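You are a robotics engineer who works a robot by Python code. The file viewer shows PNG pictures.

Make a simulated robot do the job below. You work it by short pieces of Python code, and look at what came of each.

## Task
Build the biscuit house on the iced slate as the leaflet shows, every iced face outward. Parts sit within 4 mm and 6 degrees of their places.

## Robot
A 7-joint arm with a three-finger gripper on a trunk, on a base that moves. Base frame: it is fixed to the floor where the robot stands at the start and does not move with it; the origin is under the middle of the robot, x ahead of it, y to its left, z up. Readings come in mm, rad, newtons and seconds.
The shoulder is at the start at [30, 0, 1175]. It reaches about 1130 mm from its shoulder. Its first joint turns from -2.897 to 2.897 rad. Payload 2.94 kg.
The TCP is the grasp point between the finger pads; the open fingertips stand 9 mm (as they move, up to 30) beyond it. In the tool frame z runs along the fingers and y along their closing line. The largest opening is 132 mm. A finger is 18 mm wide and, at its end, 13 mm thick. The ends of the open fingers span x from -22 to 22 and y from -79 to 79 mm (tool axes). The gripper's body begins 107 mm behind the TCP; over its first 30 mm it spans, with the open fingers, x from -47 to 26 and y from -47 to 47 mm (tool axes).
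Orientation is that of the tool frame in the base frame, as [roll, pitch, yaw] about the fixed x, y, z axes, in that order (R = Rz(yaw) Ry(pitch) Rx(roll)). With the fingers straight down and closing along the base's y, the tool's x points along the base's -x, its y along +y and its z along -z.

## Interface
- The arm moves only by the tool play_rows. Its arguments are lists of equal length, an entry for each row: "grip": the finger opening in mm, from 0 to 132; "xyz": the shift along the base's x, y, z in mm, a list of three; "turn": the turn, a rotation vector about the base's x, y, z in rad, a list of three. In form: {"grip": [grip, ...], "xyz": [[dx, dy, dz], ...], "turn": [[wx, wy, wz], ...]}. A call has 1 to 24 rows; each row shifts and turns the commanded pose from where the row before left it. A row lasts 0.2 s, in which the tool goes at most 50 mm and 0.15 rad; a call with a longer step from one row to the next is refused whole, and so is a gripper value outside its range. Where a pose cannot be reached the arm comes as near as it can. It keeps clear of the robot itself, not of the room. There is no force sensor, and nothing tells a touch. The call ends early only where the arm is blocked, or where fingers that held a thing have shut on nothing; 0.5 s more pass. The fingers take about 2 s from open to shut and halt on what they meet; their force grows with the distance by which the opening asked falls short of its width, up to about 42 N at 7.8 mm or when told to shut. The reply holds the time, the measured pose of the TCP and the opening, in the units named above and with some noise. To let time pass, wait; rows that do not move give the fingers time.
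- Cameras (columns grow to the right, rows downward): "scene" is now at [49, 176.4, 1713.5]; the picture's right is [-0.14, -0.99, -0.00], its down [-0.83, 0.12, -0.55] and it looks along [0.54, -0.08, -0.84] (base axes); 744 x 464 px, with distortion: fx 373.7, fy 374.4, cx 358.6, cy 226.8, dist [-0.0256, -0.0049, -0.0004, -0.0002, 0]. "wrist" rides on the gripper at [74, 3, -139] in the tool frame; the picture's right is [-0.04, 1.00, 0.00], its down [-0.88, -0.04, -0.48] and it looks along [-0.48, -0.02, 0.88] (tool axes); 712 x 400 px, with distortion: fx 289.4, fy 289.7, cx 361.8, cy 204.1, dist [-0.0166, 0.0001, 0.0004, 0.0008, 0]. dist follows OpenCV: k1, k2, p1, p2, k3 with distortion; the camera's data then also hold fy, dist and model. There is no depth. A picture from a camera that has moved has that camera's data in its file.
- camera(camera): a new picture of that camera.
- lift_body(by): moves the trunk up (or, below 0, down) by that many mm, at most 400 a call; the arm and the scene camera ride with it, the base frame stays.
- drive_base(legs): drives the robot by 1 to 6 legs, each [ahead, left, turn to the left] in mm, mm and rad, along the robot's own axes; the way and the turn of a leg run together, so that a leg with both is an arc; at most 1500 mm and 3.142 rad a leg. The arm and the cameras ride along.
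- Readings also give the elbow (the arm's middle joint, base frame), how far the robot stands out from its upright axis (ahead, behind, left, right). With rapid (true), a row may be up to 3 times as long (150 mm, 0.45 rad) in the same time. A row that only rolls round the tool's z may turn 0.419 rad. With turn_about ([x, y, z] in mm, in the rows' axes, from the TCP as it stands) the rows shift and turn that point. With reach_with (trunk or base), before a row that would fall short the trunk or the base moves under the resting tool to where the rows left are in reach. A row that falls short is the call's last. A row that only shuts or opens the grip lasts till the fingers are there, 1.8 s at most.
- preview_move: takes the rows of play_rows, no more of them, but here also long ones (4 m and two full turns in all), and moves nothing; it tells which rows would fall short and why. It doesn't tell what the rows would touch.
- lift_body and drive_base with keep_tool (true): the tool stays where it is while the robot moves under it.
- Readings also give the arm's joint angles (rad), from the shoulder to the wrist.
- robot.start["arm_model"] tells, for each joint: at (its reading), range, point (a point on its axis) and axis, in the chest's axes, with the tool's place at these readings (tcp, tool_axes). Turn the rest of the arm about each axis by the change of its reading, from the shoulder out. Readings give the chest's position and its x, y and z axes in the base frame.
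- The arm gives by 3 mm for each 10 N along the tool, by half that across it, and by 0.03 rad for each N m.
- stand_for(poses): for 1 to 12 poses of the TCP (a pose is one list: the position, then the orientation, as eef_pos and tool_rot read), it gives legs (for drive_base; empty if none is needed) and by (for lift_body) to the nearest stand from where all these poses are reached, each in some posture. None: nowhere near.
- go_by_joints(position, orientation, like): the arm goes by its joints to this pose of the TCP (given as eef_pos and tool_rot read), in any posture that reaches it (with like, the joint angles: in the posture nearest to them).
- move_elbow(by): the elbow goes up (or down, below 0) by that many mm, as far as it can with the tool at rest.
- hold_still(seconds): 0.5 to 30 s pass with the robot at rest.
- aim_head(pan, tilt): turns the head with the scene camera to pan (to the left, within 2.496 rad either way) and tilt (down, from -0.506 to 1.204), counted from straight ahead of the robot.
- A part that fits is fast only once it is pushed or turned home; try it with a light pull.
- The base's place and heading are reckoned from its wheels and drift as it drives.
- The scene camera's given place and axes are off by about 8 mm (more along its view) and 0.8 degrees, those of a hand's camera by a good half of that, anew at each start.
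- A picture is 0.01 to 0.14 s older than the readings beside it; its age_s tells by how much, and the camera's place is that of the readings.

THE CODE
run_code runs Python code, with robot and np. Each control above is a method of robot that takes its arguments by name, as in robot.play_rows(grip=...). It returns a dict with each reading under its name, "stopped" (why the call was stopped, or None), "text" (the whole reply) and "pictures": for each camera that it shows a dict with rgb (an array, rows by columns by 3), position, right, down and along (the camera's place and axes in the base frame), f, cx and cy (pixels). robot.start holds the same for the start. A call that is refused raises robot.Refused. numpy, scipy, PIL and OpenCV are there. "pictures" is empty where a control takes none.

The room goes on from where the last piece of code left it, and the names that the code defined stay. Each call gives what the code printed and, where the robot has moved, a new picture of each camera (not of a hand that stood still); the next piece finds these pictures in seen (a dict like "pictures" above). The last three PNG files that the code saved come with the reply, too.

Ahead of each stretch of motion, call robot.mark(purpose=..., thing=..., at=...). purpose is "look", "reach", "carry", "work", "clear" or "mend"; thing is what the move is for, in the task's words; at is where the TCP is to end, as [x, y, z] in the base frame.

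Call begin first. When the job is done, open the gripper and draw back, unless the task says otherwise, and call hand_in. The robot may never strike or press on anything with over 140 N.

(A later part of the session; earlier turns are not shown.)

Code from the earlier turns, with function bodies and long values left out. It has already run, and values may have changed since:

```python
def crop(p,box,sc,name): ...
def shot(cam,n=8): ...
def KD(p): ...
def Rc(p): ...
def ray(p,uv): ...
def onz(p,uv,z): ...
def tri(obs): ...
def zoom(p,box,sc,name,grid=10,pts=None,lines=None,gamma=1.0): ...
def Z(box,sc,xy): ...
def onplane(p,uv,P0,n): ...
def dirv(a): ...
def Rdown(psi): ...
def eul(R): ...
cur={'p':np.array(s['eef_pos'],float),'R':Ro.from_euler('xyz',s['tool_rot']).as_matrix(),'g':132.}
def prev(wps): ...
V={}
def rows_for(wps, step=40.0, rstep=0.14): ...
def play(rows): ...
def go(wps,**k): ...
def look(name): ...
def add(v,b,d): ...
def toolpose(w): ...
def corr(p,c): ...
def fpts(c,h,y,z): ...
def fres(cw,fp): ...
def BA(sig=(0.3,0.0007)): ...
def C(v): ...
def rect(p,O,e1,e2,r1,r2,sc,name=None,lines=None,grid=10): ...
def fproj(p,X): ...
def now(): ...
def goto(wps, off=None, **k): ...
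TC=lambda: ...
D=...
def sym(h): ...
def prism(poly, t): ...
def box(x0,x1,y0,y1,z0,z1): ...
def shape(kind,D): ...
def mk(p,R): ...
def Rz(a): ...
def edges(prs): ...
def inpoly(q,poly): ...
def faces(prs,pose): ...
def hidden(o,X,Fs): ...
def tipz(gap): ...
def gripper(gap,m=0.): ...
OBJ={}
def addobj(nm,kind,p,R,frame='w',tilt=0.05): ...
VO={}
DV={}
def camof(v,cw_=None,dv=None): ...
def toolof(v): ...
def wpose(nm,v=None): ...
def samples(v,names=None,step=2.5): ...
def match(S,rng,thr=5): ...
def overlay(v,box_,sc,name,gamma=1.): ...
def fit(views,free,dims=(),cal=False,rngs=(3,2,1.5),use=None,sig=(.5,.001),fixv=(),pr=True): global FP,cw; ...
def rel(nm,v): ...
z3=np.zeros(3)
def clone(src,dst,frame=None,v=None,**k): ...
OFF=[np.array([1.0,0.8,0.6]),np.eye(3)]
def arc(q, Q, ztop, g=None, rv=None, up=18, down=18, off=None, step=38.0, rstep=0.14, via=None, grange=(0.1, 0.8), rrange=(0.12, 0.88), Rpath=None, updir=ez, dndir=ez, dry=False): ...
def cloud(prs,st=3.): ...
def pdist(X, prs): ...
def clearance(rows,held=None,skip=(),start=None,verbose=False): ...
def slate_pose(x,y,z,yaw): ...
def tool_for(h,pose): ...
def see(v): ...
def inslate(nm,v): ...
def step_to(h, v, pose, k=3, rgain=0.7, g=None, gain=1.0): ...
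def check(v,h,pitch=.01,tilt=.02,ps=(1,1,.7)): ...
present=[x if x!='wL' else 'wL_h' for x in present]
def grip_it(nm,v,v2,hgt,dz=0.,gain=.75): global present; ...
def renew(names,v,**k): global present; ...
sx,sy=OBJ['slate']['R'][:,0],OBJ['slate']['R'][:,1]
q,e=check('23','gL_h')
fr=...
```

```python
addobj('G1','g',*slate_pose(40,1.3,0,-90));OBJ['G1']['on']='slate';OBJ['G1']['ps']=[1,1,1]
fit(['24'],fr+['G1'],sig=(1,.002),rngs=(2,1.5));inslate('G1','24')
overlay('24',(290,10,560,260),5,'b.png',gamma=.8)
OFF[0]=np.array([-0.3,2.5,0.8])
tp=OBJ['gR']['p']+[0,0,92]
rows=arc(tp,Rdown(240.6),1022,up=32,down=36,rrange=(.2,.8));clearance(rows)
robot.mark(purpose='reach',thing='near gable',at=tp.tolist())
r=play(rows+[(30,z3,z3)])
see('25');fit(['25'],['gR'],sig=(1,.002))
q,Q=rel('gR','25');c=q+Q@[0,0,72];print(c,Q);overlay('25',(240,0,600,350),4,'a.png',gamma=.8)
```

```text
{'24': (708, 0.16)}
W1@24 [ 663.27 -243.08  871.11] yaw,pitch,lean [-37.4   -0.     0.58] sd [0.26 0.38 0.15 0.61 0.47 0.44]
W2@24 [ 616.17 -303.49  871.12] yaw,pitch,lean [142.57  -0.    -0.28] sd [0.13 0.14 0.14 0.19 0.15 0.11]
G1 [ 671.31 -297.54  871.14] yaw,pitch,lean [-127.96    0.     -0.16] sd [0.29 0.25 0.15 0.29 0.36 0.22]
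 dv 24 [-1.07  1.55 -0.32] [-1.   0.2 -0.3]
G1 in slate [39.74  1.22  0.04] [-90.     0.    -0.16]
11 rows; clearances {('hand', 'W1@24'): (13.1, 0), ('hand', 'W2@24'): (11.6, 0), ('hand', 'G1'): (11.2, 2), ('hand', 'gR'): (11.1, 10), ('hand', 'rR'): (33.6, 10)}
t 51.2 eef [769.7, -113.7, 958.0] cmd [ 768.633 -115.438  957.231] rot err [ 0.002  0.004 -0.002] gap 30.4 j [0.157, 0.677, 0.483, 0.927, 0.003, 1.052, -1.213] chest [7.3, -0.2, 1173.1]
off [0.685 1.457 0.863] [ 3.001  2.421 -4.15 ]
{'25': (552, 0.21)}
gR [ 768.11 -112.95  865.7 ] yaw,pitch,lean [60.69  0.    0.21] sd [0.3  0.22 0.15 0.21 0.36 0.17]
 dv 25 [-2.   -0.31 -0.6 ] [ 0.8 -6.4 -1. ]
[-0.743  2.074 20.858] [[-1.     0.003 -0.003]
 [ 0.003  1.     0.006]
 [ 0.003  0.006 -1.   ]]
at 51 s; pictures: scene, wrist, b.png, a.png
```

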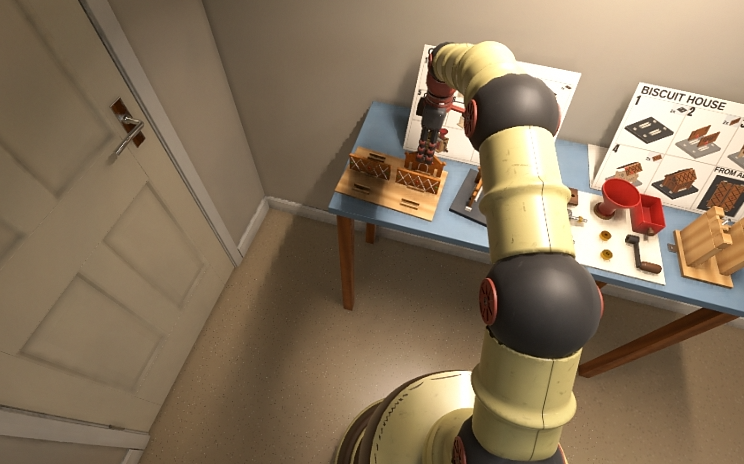

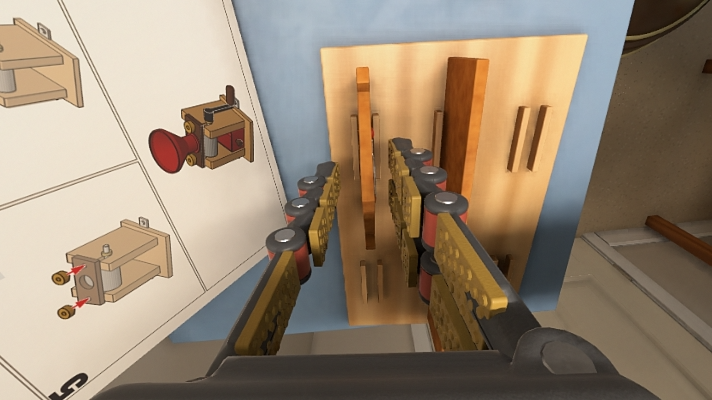

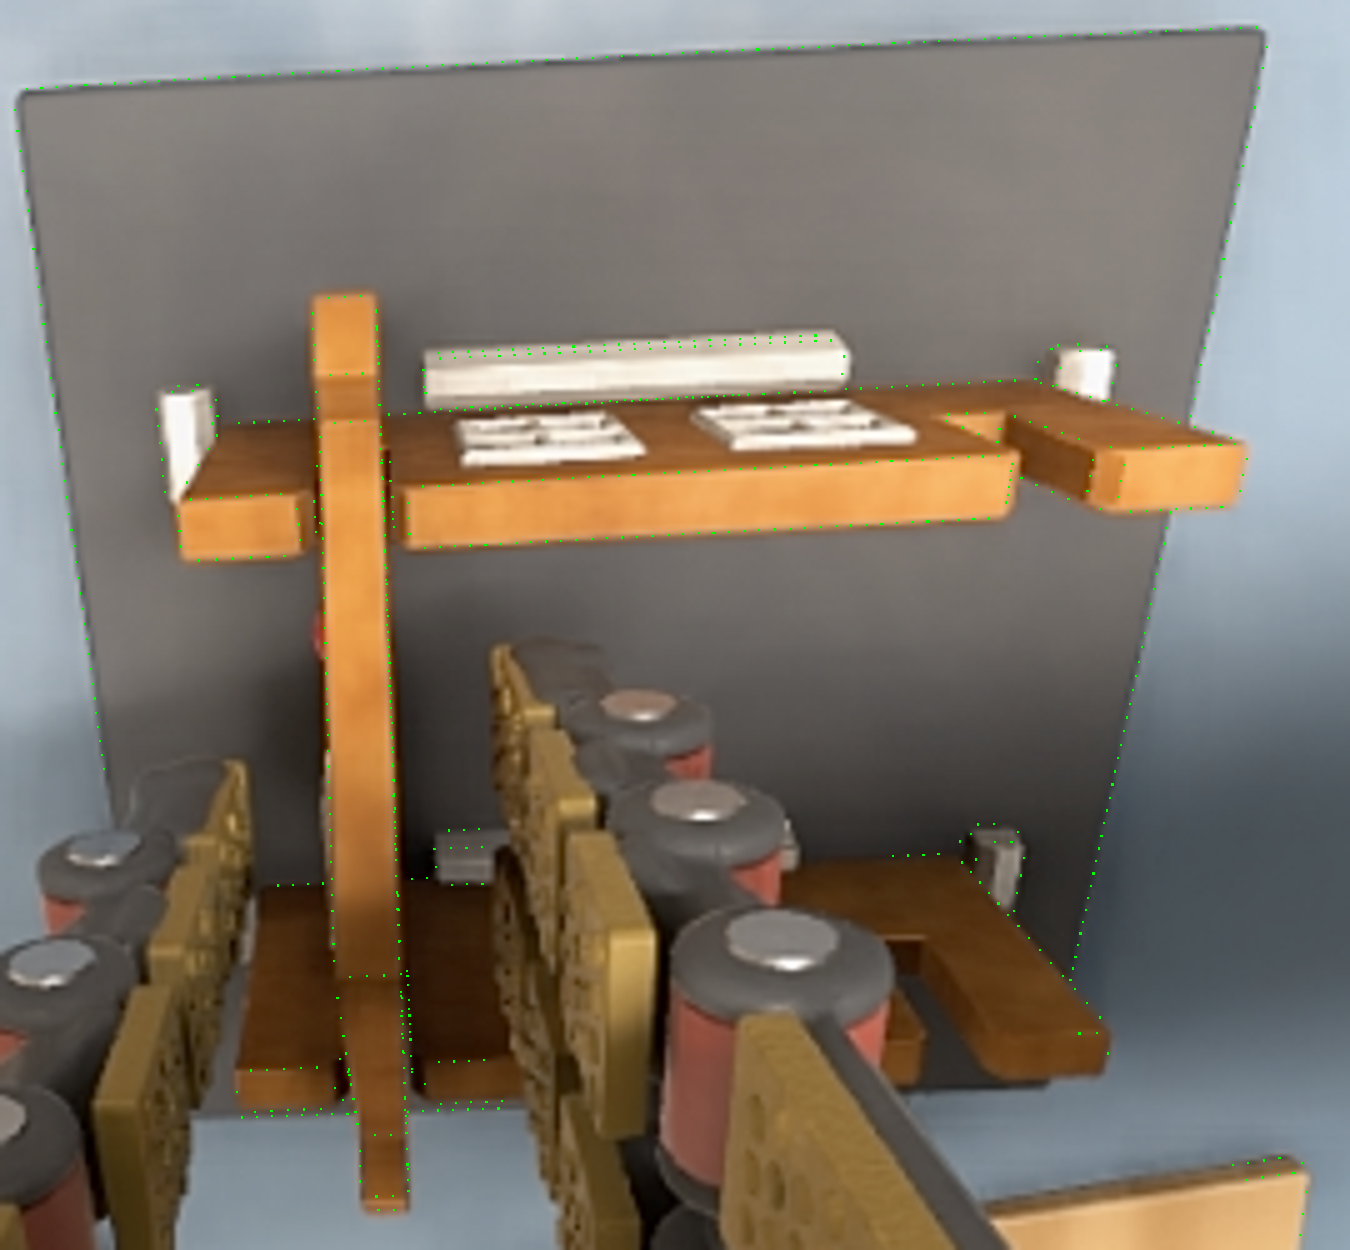

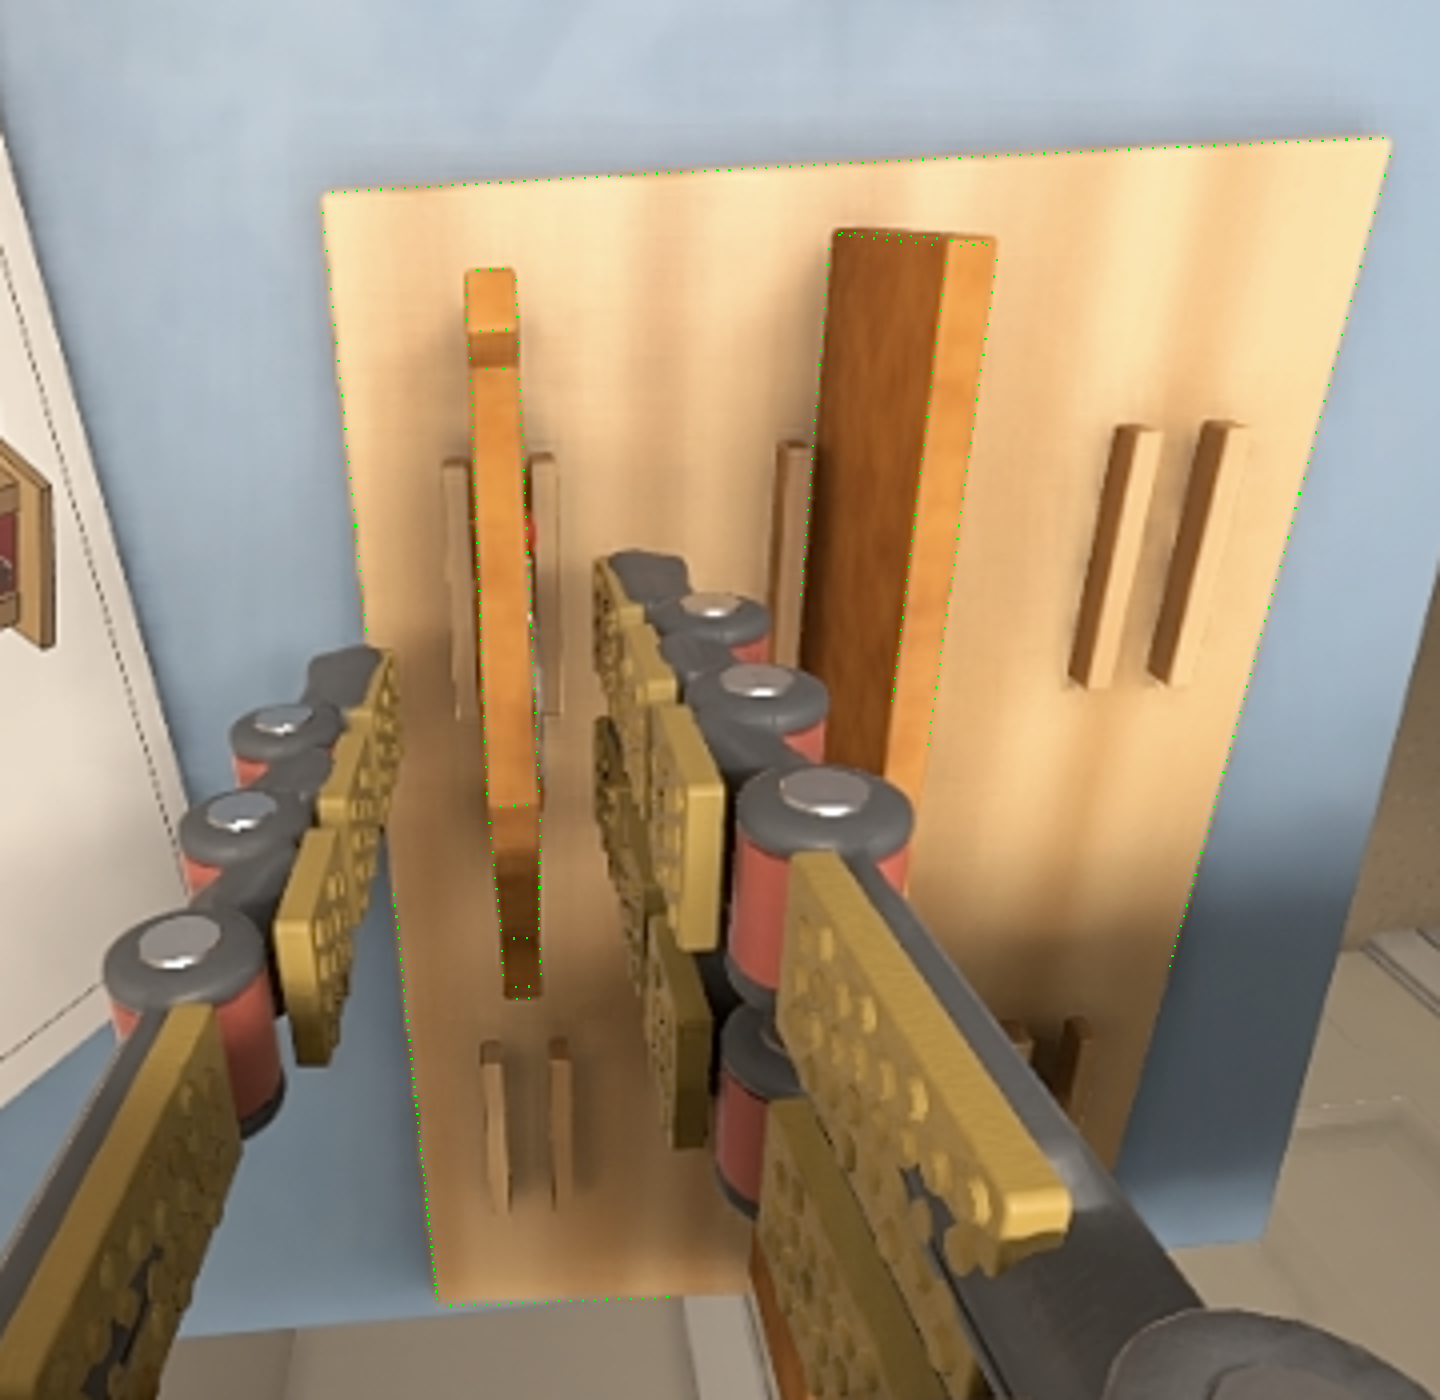

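```python
grip_it('gR','25','26',72,dz=.5)
OFF[0]=np.array([0.3,1.5,0.5])
tp,tR=tool_for('gR_h',slate_pose(-40,0.4,70,90));print(tp,tR)
rows=arc(tp,tR,1052,up=55,down=6,rrange=(.25,.9));clearance(rows,'gR_h')
if abs(V['26']['gap']-7)<1.5:
    robot.mark(purpose='carry',thing='near gable',at=(tp-[0,0,70]).tolist())
    r=play(rows+[(3,z3,z3)])
    see('27');fr=renew(['W1','W2','G1'],'27');fit(['27'],fr,sig=(1,.002));check('27','gR_h')
    for x in fr: inslate(x,'27')
    overlay('27',(180,10,480,290),5,'a.png',gamma=.8)
```

```text
t 52.7 eef [768.2, -111.0, 955.3] cmd [ 767.55  -114.183  956.748] rot err [ 0.001 -0.001 -0.001] gap 7.2 j [0.154, 0.67, 0.489, 0.935, 0.003, 1.038, -1.211] chest [7.3, -0.2, 1173.1]
off [ 1.001  2.871 -0.218] [ 2.424 -1.994 -2.841]
{'26': (417, 0.18)}
 dv 26 [-2.08 -0.89 -0.28] [-0.2 -4.5 -1.9]
expected [ 0.922  0.511 90.646]
{'26': (514, 0.2)}
gR_h [ 0.61 -0.25 90.46] yaw,pitch,lean [179.93  -0.2  179.67] sd [0.24 0.41 0.38 0.57 0.27 0.21]
 dv 26 [-2.08 -0.89 -0.28] [-0.2 -4.5 -1.9]
[ 608.347 -249.071 1031.569] [[-0.616 -0.788 -0.003]
 [-0.788  0.616  0.006]
 [-0.003  0.006 -1.   ]]
10 rows; clearances {('held', 'rack'): (5.4, 0), ('held', 'W1@24'): (10.0, 9), ('held', 'W2@24'): (9.8, 9)}
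t 55.9 eef [606.8, -250.9, 1032.7] cmd [ 608.047 -250.571 1031.069] rot err [-0.004 -0.003  0.008] gap 6.7 j [0.414, 0.272, 0.599, 1.299, 0.005, 0.97, -1.33] chest [5.4, -0.5, 1173.8]
off [-2.116  0.015  0.122] [-1.282 -2.704  4.263]
{'27': (639, 0.12)}
W1@27 [ 662.89 -243.1   871.1 ] yaw,pitch,lean [-37.61  -0.     0.59] sd [0.56 0.59 0.15 0.8  0.62 0.94]
W2@27 [ 616.28 -303.48  871.1 ] yaw,pitch,lean [142.67  -0.    -0.38] sd [0.31 0.28 0.15 0.43 0.33 0.2 ]
G1@27 [ 671.83 -297.84  871.12] yaw,pitch,lean [-128.03    0.      0.18] sd [0.21 0.19 0.15 0.19 0.24 0.22]
 dv 27 [ 0.13  1.58 -1.06] [-0.3  0.5  1.2]
{'27': (637, 0.12)}
gR_h27 [ 0.59 -0.47 90.6 ] yaw,pitch,lean [179.95  -0.2  179.59] sd [0.4  0.43 0.47 0.59 0.6  0.2 ]
 dv 27 [ 0.09  1.52 -1.06] [-0.1  0.4  1.1]
gR_h27 in slate [-40.42  -1.38  71.14] [90.27 -0.03 -0.29]
W1@27 in slate [-0.39 38.96 -0.  ] [ 0.35 -0.    0.59]
W2@27 in slate [  0.01 -37.32  -0.01] [-179.37   -0.     -0.38]
G1@27 in slate [40.33  1.29  0.02] [-90.07   0.     0.18]
at 56 s; pictures: scene, wrist, a.png
```

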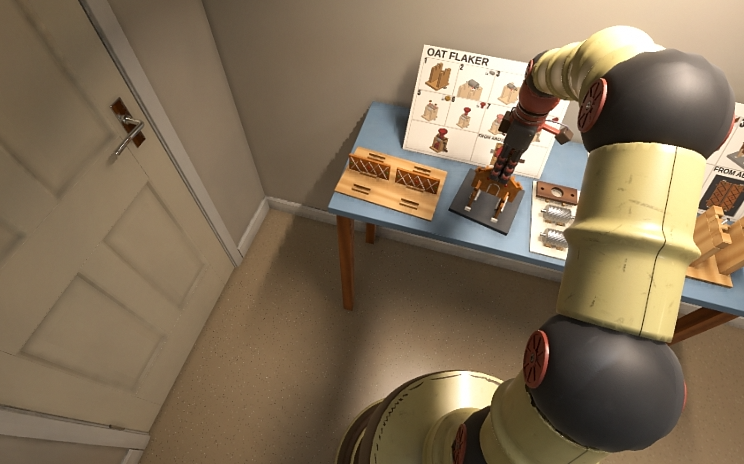

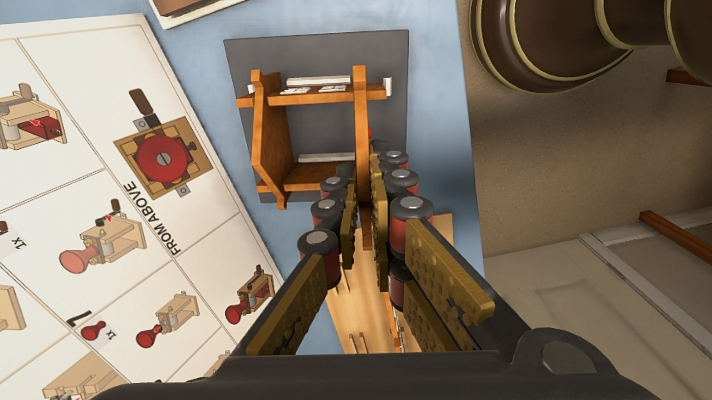

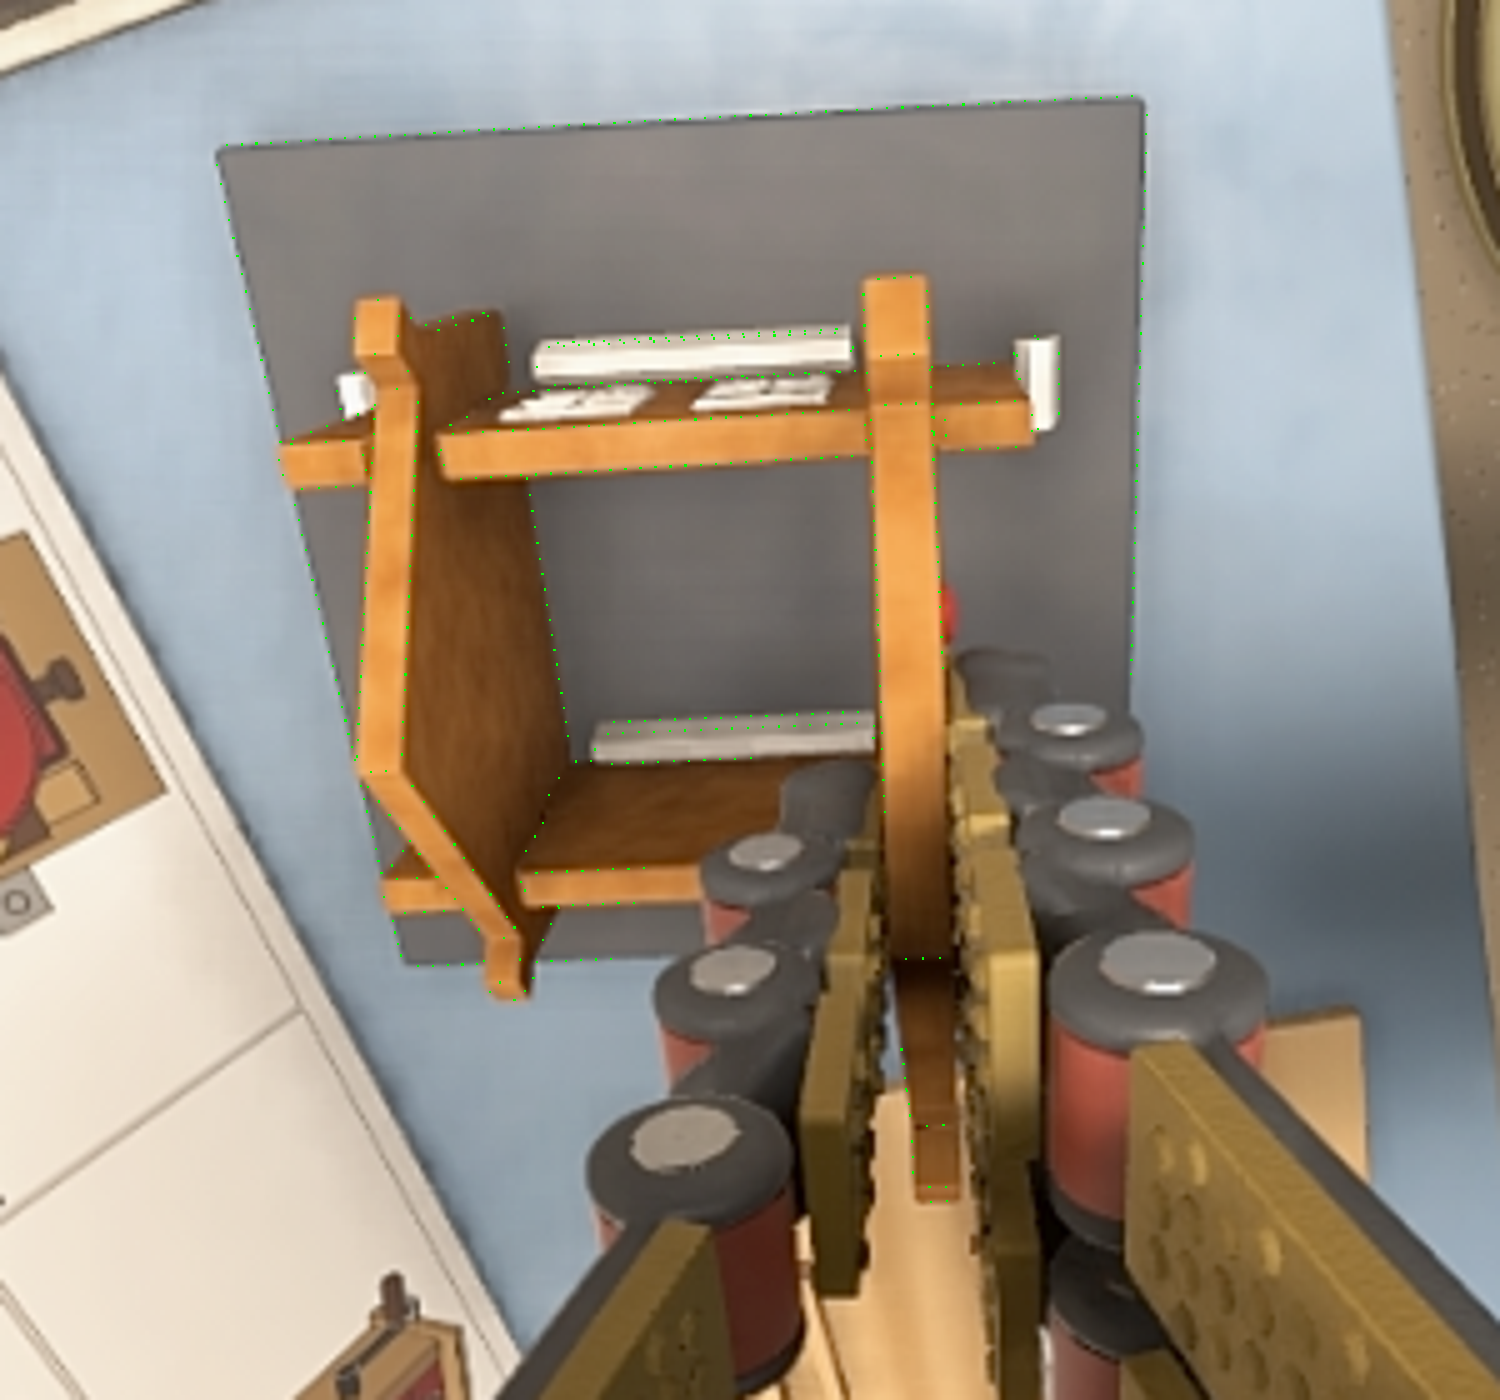

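```python
def house(v,names=('W1','W2','G1')):
    fr=renew(list(names),v,ps=[.7,.7,.7],tilt=.01);fit([v],fr,sig=(1,.002),pr=False);return fr
rows=step_to('gR_h27','27',slate_pose(-40.1,0.3,64,90),k=2,gain=.8,rgain=.5)+[(3,np.array([0,0,-d_]),z3) for d_ in(5,8,9,7)]
r=play(rows)
see('28');house('28');q,e=check('28','gR_h')
if abs(q[0]+40)<2.2 and abs(q[1]-.4)<2.2 and q[2]<37.5:
    r=play(step_to('gR_h28','28',slate_pose(-40.1,0.3,21,90),k=4,gain=.8,rgain=.5))
    see('29');house('29');q,e=check('29','gR_h')
    if q[2]<23:
        r=play(step_to('gR_h29','29',slate_pose(-40.1,0.3,3,90),k=3,gain=.6,rgain=.3)+[(3,np.array([0,0,-3.]),z3)])
        see('30');fr=house('30');q,e=check('30','gR_h');overlay('30',(150,10,450,290),5,'a.png',gamma=.8)
        for x in fr: inslate(x,'30')
```

```text
t 57.6 eef [608.1, -247.7, 994.6] cmd [ 609.273 -249.792  994.934] rot err [-0.002 -0.003  0.001] gap 6.7 j [0.408, 0.298, 0.649, 1.276, 0.007, 0.918, -1.316] chest [5.6, -0.5, 1173.8]
off [-0.198  2.943  0.516] [ 1.034 -1.633 -1.951]
{'28': (696, 0.11)}
gR_h28 [ 0.57 -0.34 90.55] yaw,pitch,lean [179.95  -0.18 179.69] sd [0.42 0.43 0.48 0.58 0.63 0.22]
 dv 28 [-0.53  0.47 -0.32] [-1.1  0.8  1. ]
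gR_h28 in slate [-40.1    2.76  34.22] [89.76 -0.04  0.06]
at 58 s; pictures: scene, wrist
```

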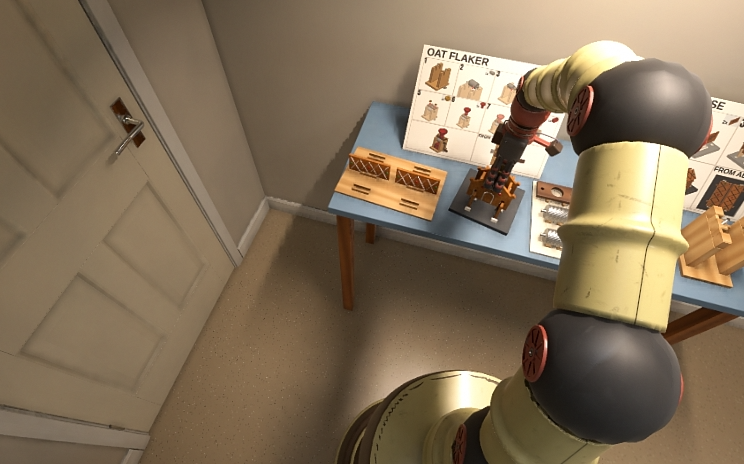

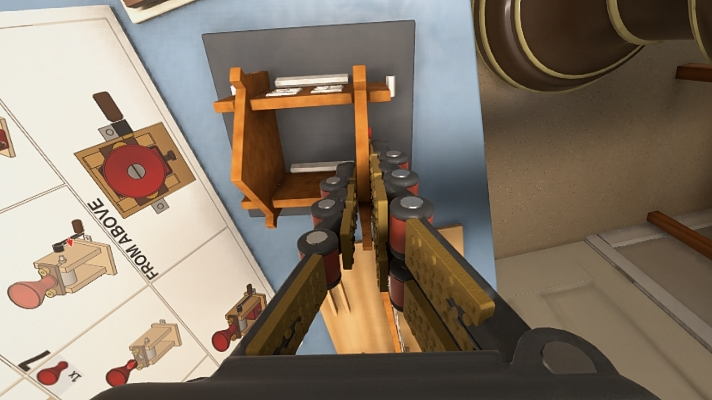

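```python
r=play(step_to('gR_h28','28',slate_pose(-40.1,0.3,31.5,90),k=2,gain=.85,rgain=.3)+[(3,np.array([0,0,-d_]),z3) for d_ in(2.5,3,4)])
see('29');house('29');q,e=check('29','gR_h')
if q[2]<24:
    r=play(step_to('gR_h29','29',slate_pose(-40.1,0.2,3,90),k=3,gain=.7,rgain=.3)+[(3,np.array([0,0,-3.]),z3)])
    see('30');fr=house('30');q,e=check('30','gR_h');overlay('30',(150,10,450,290),5,'a.png',gamma=.8)
    for x in fr: inslate(x,'30')
```

```text
t 58.9 eef [609.3, -248.5, 983.1] cmd [ 607.976 -251.408  982.718] rot err [-0.003 -0.002 -0.   ] gap 6.7 j [0.41, 0.311, 0.658, 1.278, 0.005, 0.895, -1.318] chest [5.8, -0.6, 1173.8]
off [ 0.624  1.687 -0.437] [-0.843 -2.743 -2.37 ]
{'29': (712, 0.14)}
gR_h29 [ 0.7  -0.42 90.7 ] yaw,pitch,lean [179.97  -0.3  179.63] sd [0.43 0.42 0.48 0.57 0.65 0.21]
 dv 29 [0.53 0.96 0.11] [-1.1 -0.1 -0.7]
gR_h29 in slate [-39.74   0.68  20.76] [89.73  0.14 -0.03]
t 60.0 eef [607.7, -247.8, 962.0] cmd [ 607.539 -251.578  961.959] rot err [-0.004 -0.     0.007] gap 6.7 j [0.41, 0.33, 0.672, 1.276, 0.007, 0.864, -1.328] chest [5.7, -0.6, 1173.8]
off [-0.27   4.086  0.691] [-0.668 -0.777  4.955]
{'30': (751, 0.13)}
gR_h30 [ 0.65 -0.61 90.6 ] yaw,pitch,lean [-179.97   -0.26  179.52] sd [0.42 0.42 0.48 0.57 0.63 0.23]
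 dv 30 [-0.74  0.16  0.06] [-0.4  0.9 -0.3]
gR_h30 in slate [-40.66   1.     0.92] [90.16  0.07 -0.1 ]
W1@30 in slate [-0.18 39.27  0.  ] [0.15 0.   0.75]
W2@30 in slate [ -0.19 -37.08  -0.  ] [-179.91   -0.     -0.33]
G1@30 in slate [40.47  1.27  0.12] [-90.13   0.     0.21]
at 60 s; pictures: scene, wrist, a.png
```

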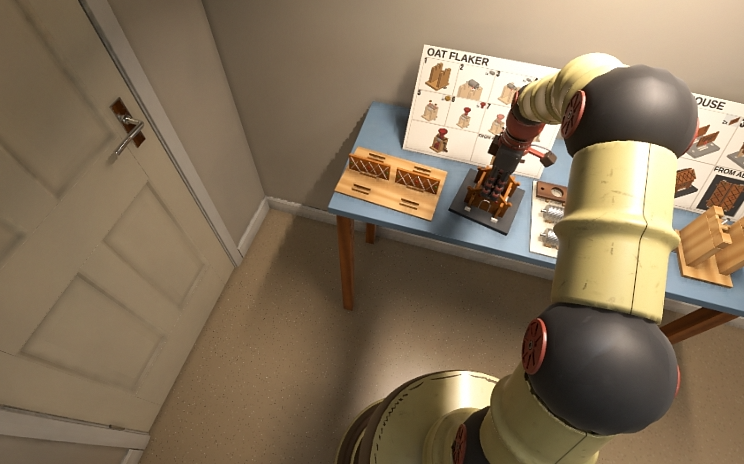

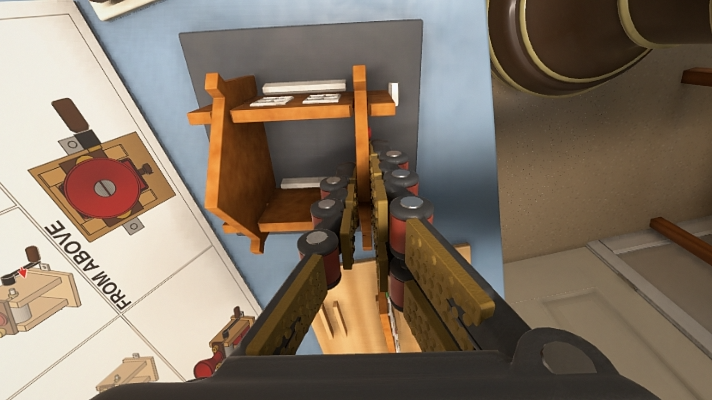

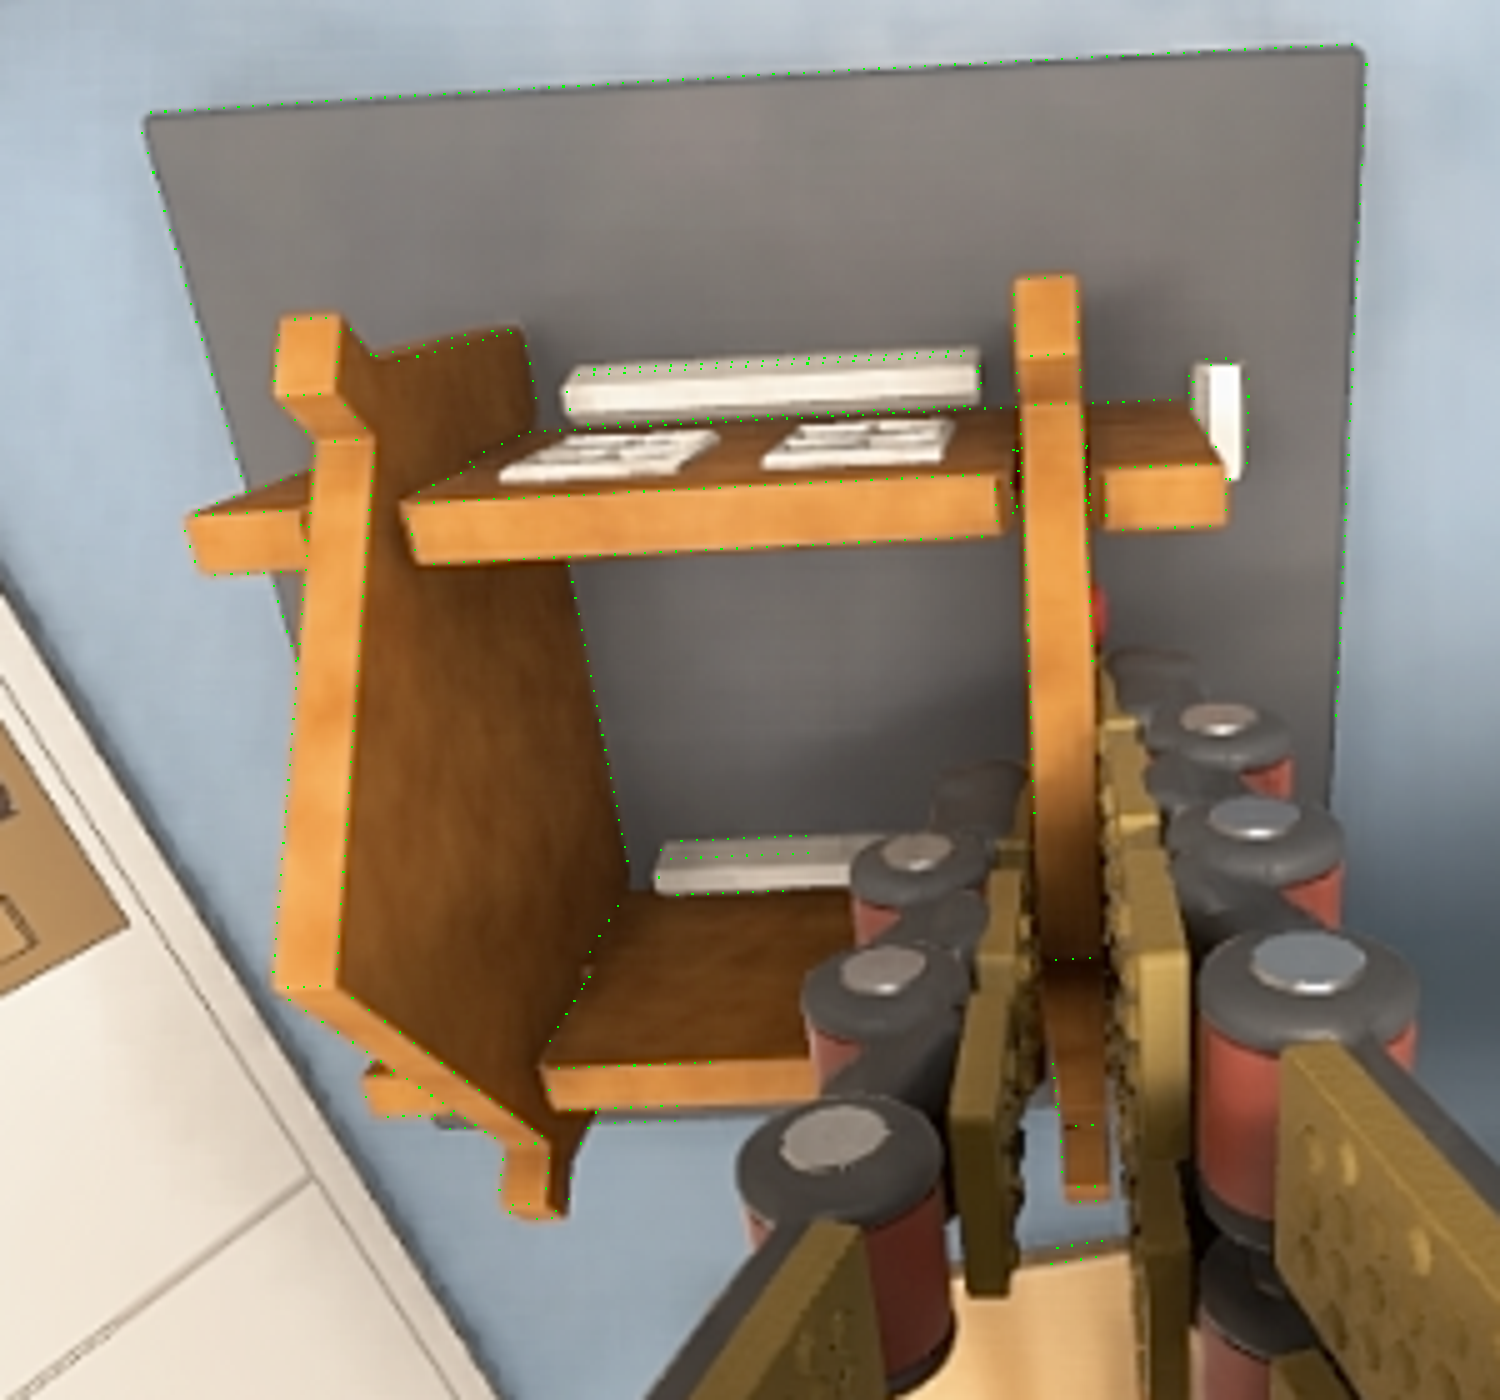

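```python
robot.mark(purpose='clear',thing='near gable',at=(cur['p']+[0,0,1]).tolist())
r=play([(30,z3,z3)])
present.remove('gR_h');addobj('G2','g',*slate_pose(q[0],q[1],0,90));present.append('G2');OBJ['G2']['on']='slate'
see('31');fr=house('31',('W1','W2','G1','G2'))
for x in fr: inslate(x,'31')
D['rl']=62.
for nm in('rR','rL'): OBJ[nm]['p0']=OBJ[nm]['p'].copy()
VO['18']=[x for x in VO['18'] if x!='gL_h']
fit(['1','2','3','4','5','10','12','13','17','18','25'],['slate','rack','rR','rL','gR','gL','wR','wL'],dims=['rl','rh','kl','kw','kt'],rngs=(2.5,1.5,1.5),sig=(.7,.0013))
overlay('18',(220,50,360,350),4,'a.png',gamma=.8);overlay('4',(200,55,340,350),4,'b.png',gamma=.8);overlay('1',(400,220,540,350),8,'c.png',gamma=.8)
print(np.linalg.norm(OBJ['rR']['p']-OBJ['rL']['p']))
```

```text
t 61.0 eef [607.8, -247.7, 962.2] cmd [ 607.539 -251.578  961.959] rot err [-0.001 -0.     0.007] gap 30.0 j [0.41, 0.332, 0.67, 1.276, 0.007, 0.866, -1.328] chest [5.6, -0.6, 1173.8]
off [-0.141  4.195  0.812] [ 0.168 -0.197  4.788]
W1@31 in slate [-0.55 39.25  0.  ] [0.01 0.   0.76]
W2@31 in slate [ -0.24 -37.11  -0.01] [-179.93   -0.     -0.35]
G1@31 in slate [40.55  1.18  0.08] [-90.24  -0.     0.25]
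G2@31 in slate [-41.12   1.33   0.04] [90.21  0.    0.08]
{'1': (781, 0.09), '2': (785, 0.16), '3': (934, 0.15), '4': (950, 0.15), '5': (1331, 0.16), '10': (804, 0.17), '12': (883, 0.16), '13': (1134, 0.16), '17': (580, 0.13), '18': (506, 0.09), '25': (555, 0.17)}
slate [ 639.1  -274.13  871.27] yaw,pitch,lean [-37.98  -0.     0.  ] sd [0.13 0.1  0.21 0.01 0.01 0.07]
rack [747.03 -18.29 865.51] yaw,pitch,lean [60.65 -0.   -0.  ] sd [0.16 0.13 0.2  0.01 0.01 0.04]
rR [710.54 -83.58 865.93] yaw,pitch,lean [60.56  0.01 -0.23] sd [0.29 0.44 0.23 0.06 0.09 0.08]
rL [783.92  47.22 865.83] yaw,pitch,lean [60.62 -0.    0.03] sd [0.29 0.45 0.23 0.06 0.09 0.08]
gR [ 768.55 -112.94  865.91] yaw,pitch,lean [60.61 -0.02 -0.29] sd [0.15 0.12 0.21 0.05 0.08 0.07]
gL [839.14  12.66 865.67] yaw,pitch,lean [60.65  0.02 -0.04] sd [0.17 0.16 0.21 0.07 0.09 0.09]
wR [654.82 -49.17 865.52] yaw,pitch,lean [60.71 -0.    0.08] sd [0.23 0.17 0.25 0.18 0.31 0.15]
wL [725.59  76.49 865.46] yaw,pitch,lean [60.64 -0.    0.16] sd [0.3  0.23 0.23 0.23 0.41 0.13]
 dv 1 [0.14 0.46 0.46] [-0.3  0.6 -0.9]
 dv 2 [0.35 0.41 0.53] [ 0.7 -1.1  0.9]
 dv 3 [ 0.27 -0.29 -0.5 ] [-0.2 -0.8 -0.3]
 dv 4 [-0.45 -0.46  0.45] [-0.   0.5 -0.1]
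 dv 5 [-1.04  0.01 -0.23] [-1.1  0.6 -0.4]
 dv 10 [0.39 0.15 0.14] [-0.3  0.8 -0.1]
 dv 12 [ 0.03 -0.08  0.13] [ 1.1  0.2 -0.3]
 dv 13 [ 0.79 -0.19 -0.56] [-0.7  0.7  0.1]
 dv 17 [ 0.23 -0.86  0.82] [-1.   0.9 -0.2]
 dv 18 [-0.08  0.65 -0.43] [-1.5 -0.7  1.2]
 dv 25 [-0.9   0.01 -0.83] [ 0.3 -1.8  0.4]
{'rl': 59.28, 'rh': 59.81, 'kl': 144.75, 'kw': 94.36, 'kt': 6.02}
149.98145074054443
at 61 s; pictures: scene, wrist, a.png, b.png, c.png
```

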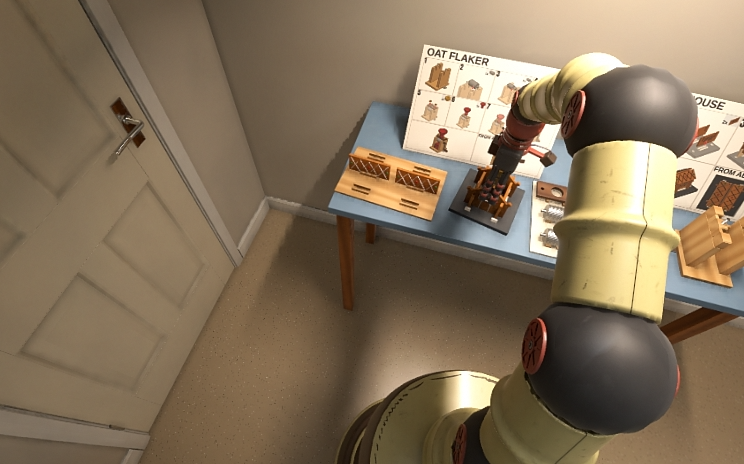

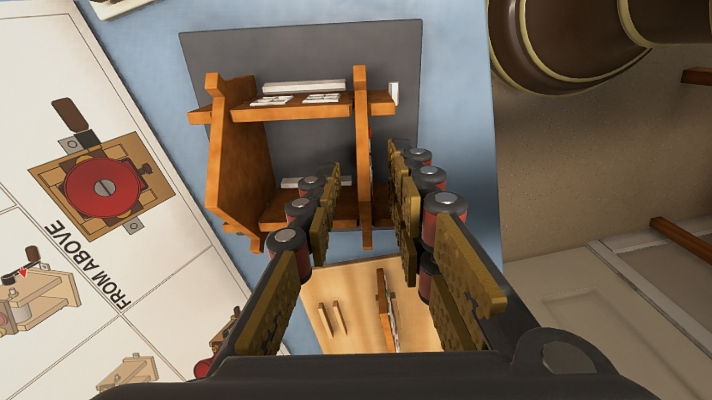

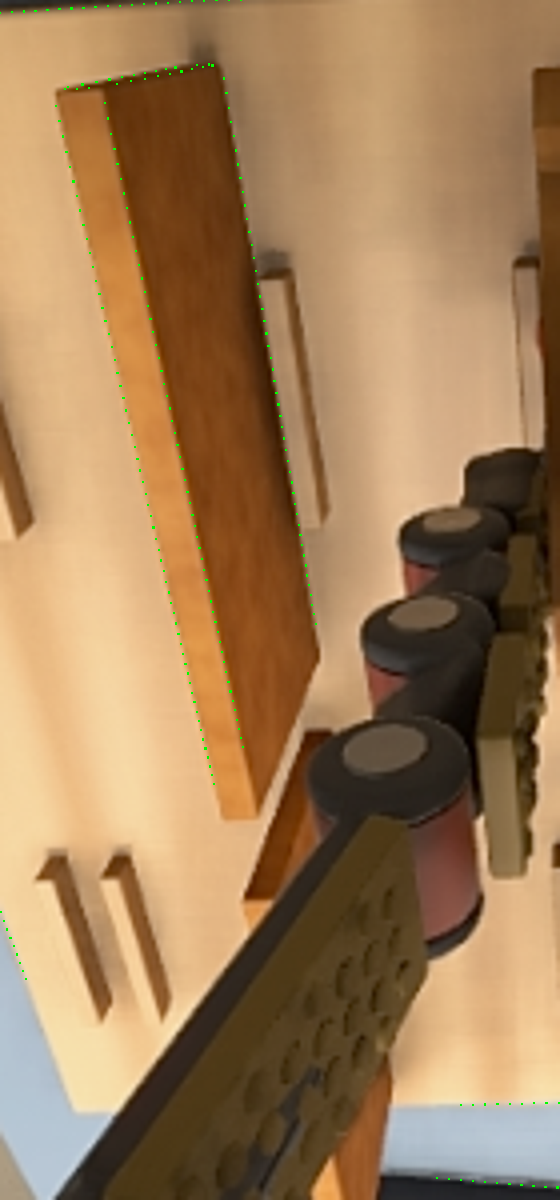

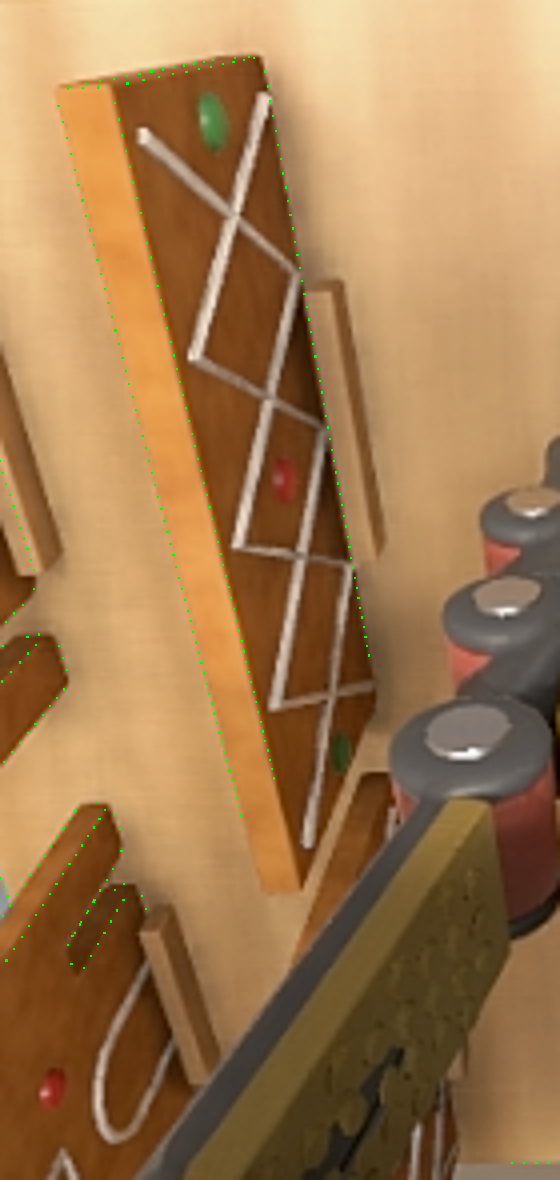

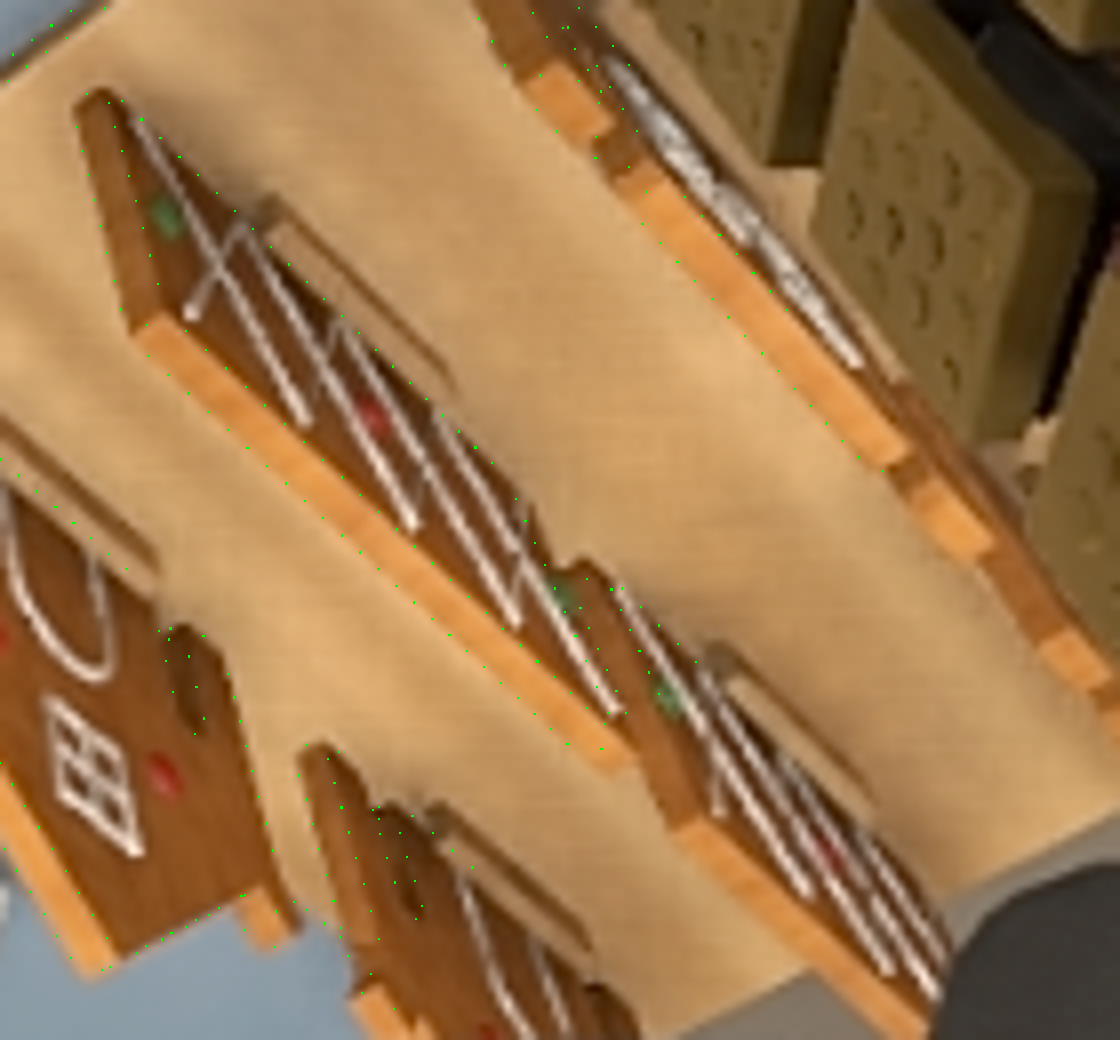

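```python
def gripper(gap,m=0.):
    m=min(m,.5);L=[];zt=tipz(gap);h=gap/2
    for xc,sg in((13,1),(-13,1),(0,-1)):
        a=np.array([h+14,zt-79.3]);b=np.array([35,-108.]);d=(b-a)/np.linalg.norm(b-a);nn=np.array([-d[1],d[0]])*(8+m)
        for poly in([(h-m,zt+m),(h+13+m,zt+m),(h+14+m,zt-20),(h+20.5+m,zt-26),(h+22+m,zt-83),(h+17,zt-87.5),(h+8,zt-86),(h+1-m,zt-77)],[a+nn,b+nn,b-nn,a-nn]):
            L.append((np.array([(xc+9.5+m,sg*y,z) for y,z in poly]),np.array([-19-2*m,0,0.])))
    return L
o=OBJ['rR']
for y,pts in((-3.5,[(57,85),(263,892)]),(3.5,[(112,81),(302,888),(262,54),(377,705),(389,771)])):
    print((onplane(camof('4'),Z((200,55),4,pts),o['p']+y*o['R'][:,1],o['R'][:,1])-o['p'])@o['R'])
OBJ['rL']['p']-=(62-D['rl'])*dirv(60.6);OBJ['rR']['p']+=(62-D['rl'])*dirv(60.6);D['rl']=62.
fit(['1','2','3','4','5','10','12','13','17','18','25'],['rR','rL'],dims=['rl','rh'],rngs=(2.5,1.5,1.5),sig=(.7,.0013))
print(np.linalg.norm(OBJ['rR']['p']-OBJ['rL']['p']))
overlay('18',(220,50,360,350),4,'a.png',gamma=.8);overlay('4',(200,55,340,350),4,'b.png',gamma=.8)
```

```text
[[-59.724  -3.5    58.675]
 [ 65.419  -3.5    59.04 ]]
[[-59.881   3.5    59.409]
 [ 64.317   3.5    59.536]
 [-59.642   3.5     0.422]
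 [ 66.468   3.5     0.904]
 [ 83.844   3.5     0.876]]
{'1': (875, 0.1), '2': (838, 0.16), '3': (1002, 0.14), '4': (1029, 0.15), '5': (1356, 0.16), '10': (854, 0.17), '12': (973, 0.16), '13': (1179, 0.16), '17': (639, 0.13), '18': (550, 0.09), '25': (581, 0.16)}
rR [712.03 -80.84 865.98] yaw,pitch,lean [60.59  0.   -0.19] sd [0.12 0.18 0.1  0.06 0.08 0.06]
rL [782.43  44.56 865.86] yaw,pitch,lean [60.62 -0.    0.02] sd [0.11 0.17 0.1  0.06 0.08 0.06]
 dv 1 [0.09 0.52 0.45] [-0.5  0.5 -1. ]
 dv 2 [0.32 0.4  0.51] [ 0.8 -1.2  0.8]
 dv 3 [ 0.24 -0.27 -0.51] [-0.3 -0.9 -0.4]
 dv 4 [-0.44 -0.43  0.47] [-0.1  0.6 -0.2]
 dv 5 [-1.01 -0.02 -0.23] [-1.   0.7 -0.5]
 dv 10 [0.38 0.17 0.13] [-0.4  0.8 -0. ]
 dv 12 [ 0.03 -0.09  0.1 ] [ 1.1  0.3 -0.4]
 dv 13 [ 0.78 -0.19 -0.56] [-0.8  0.7  0.1]
 dv 17 [ 0.23 -0.84  0.82] [-1.1  0.8 -0.1]
 dv 18 [-0.06  0.67 -0.45] [-1.6 -0.7  1.2]
 dv 25 [-0.91  0.02 -0.79] [ 0.2 -1.9  0.3]
{'rl': 62.34, 'rh': 59.76}
143.81301123026637
at 61 s; pictures: a.png, b.png
```

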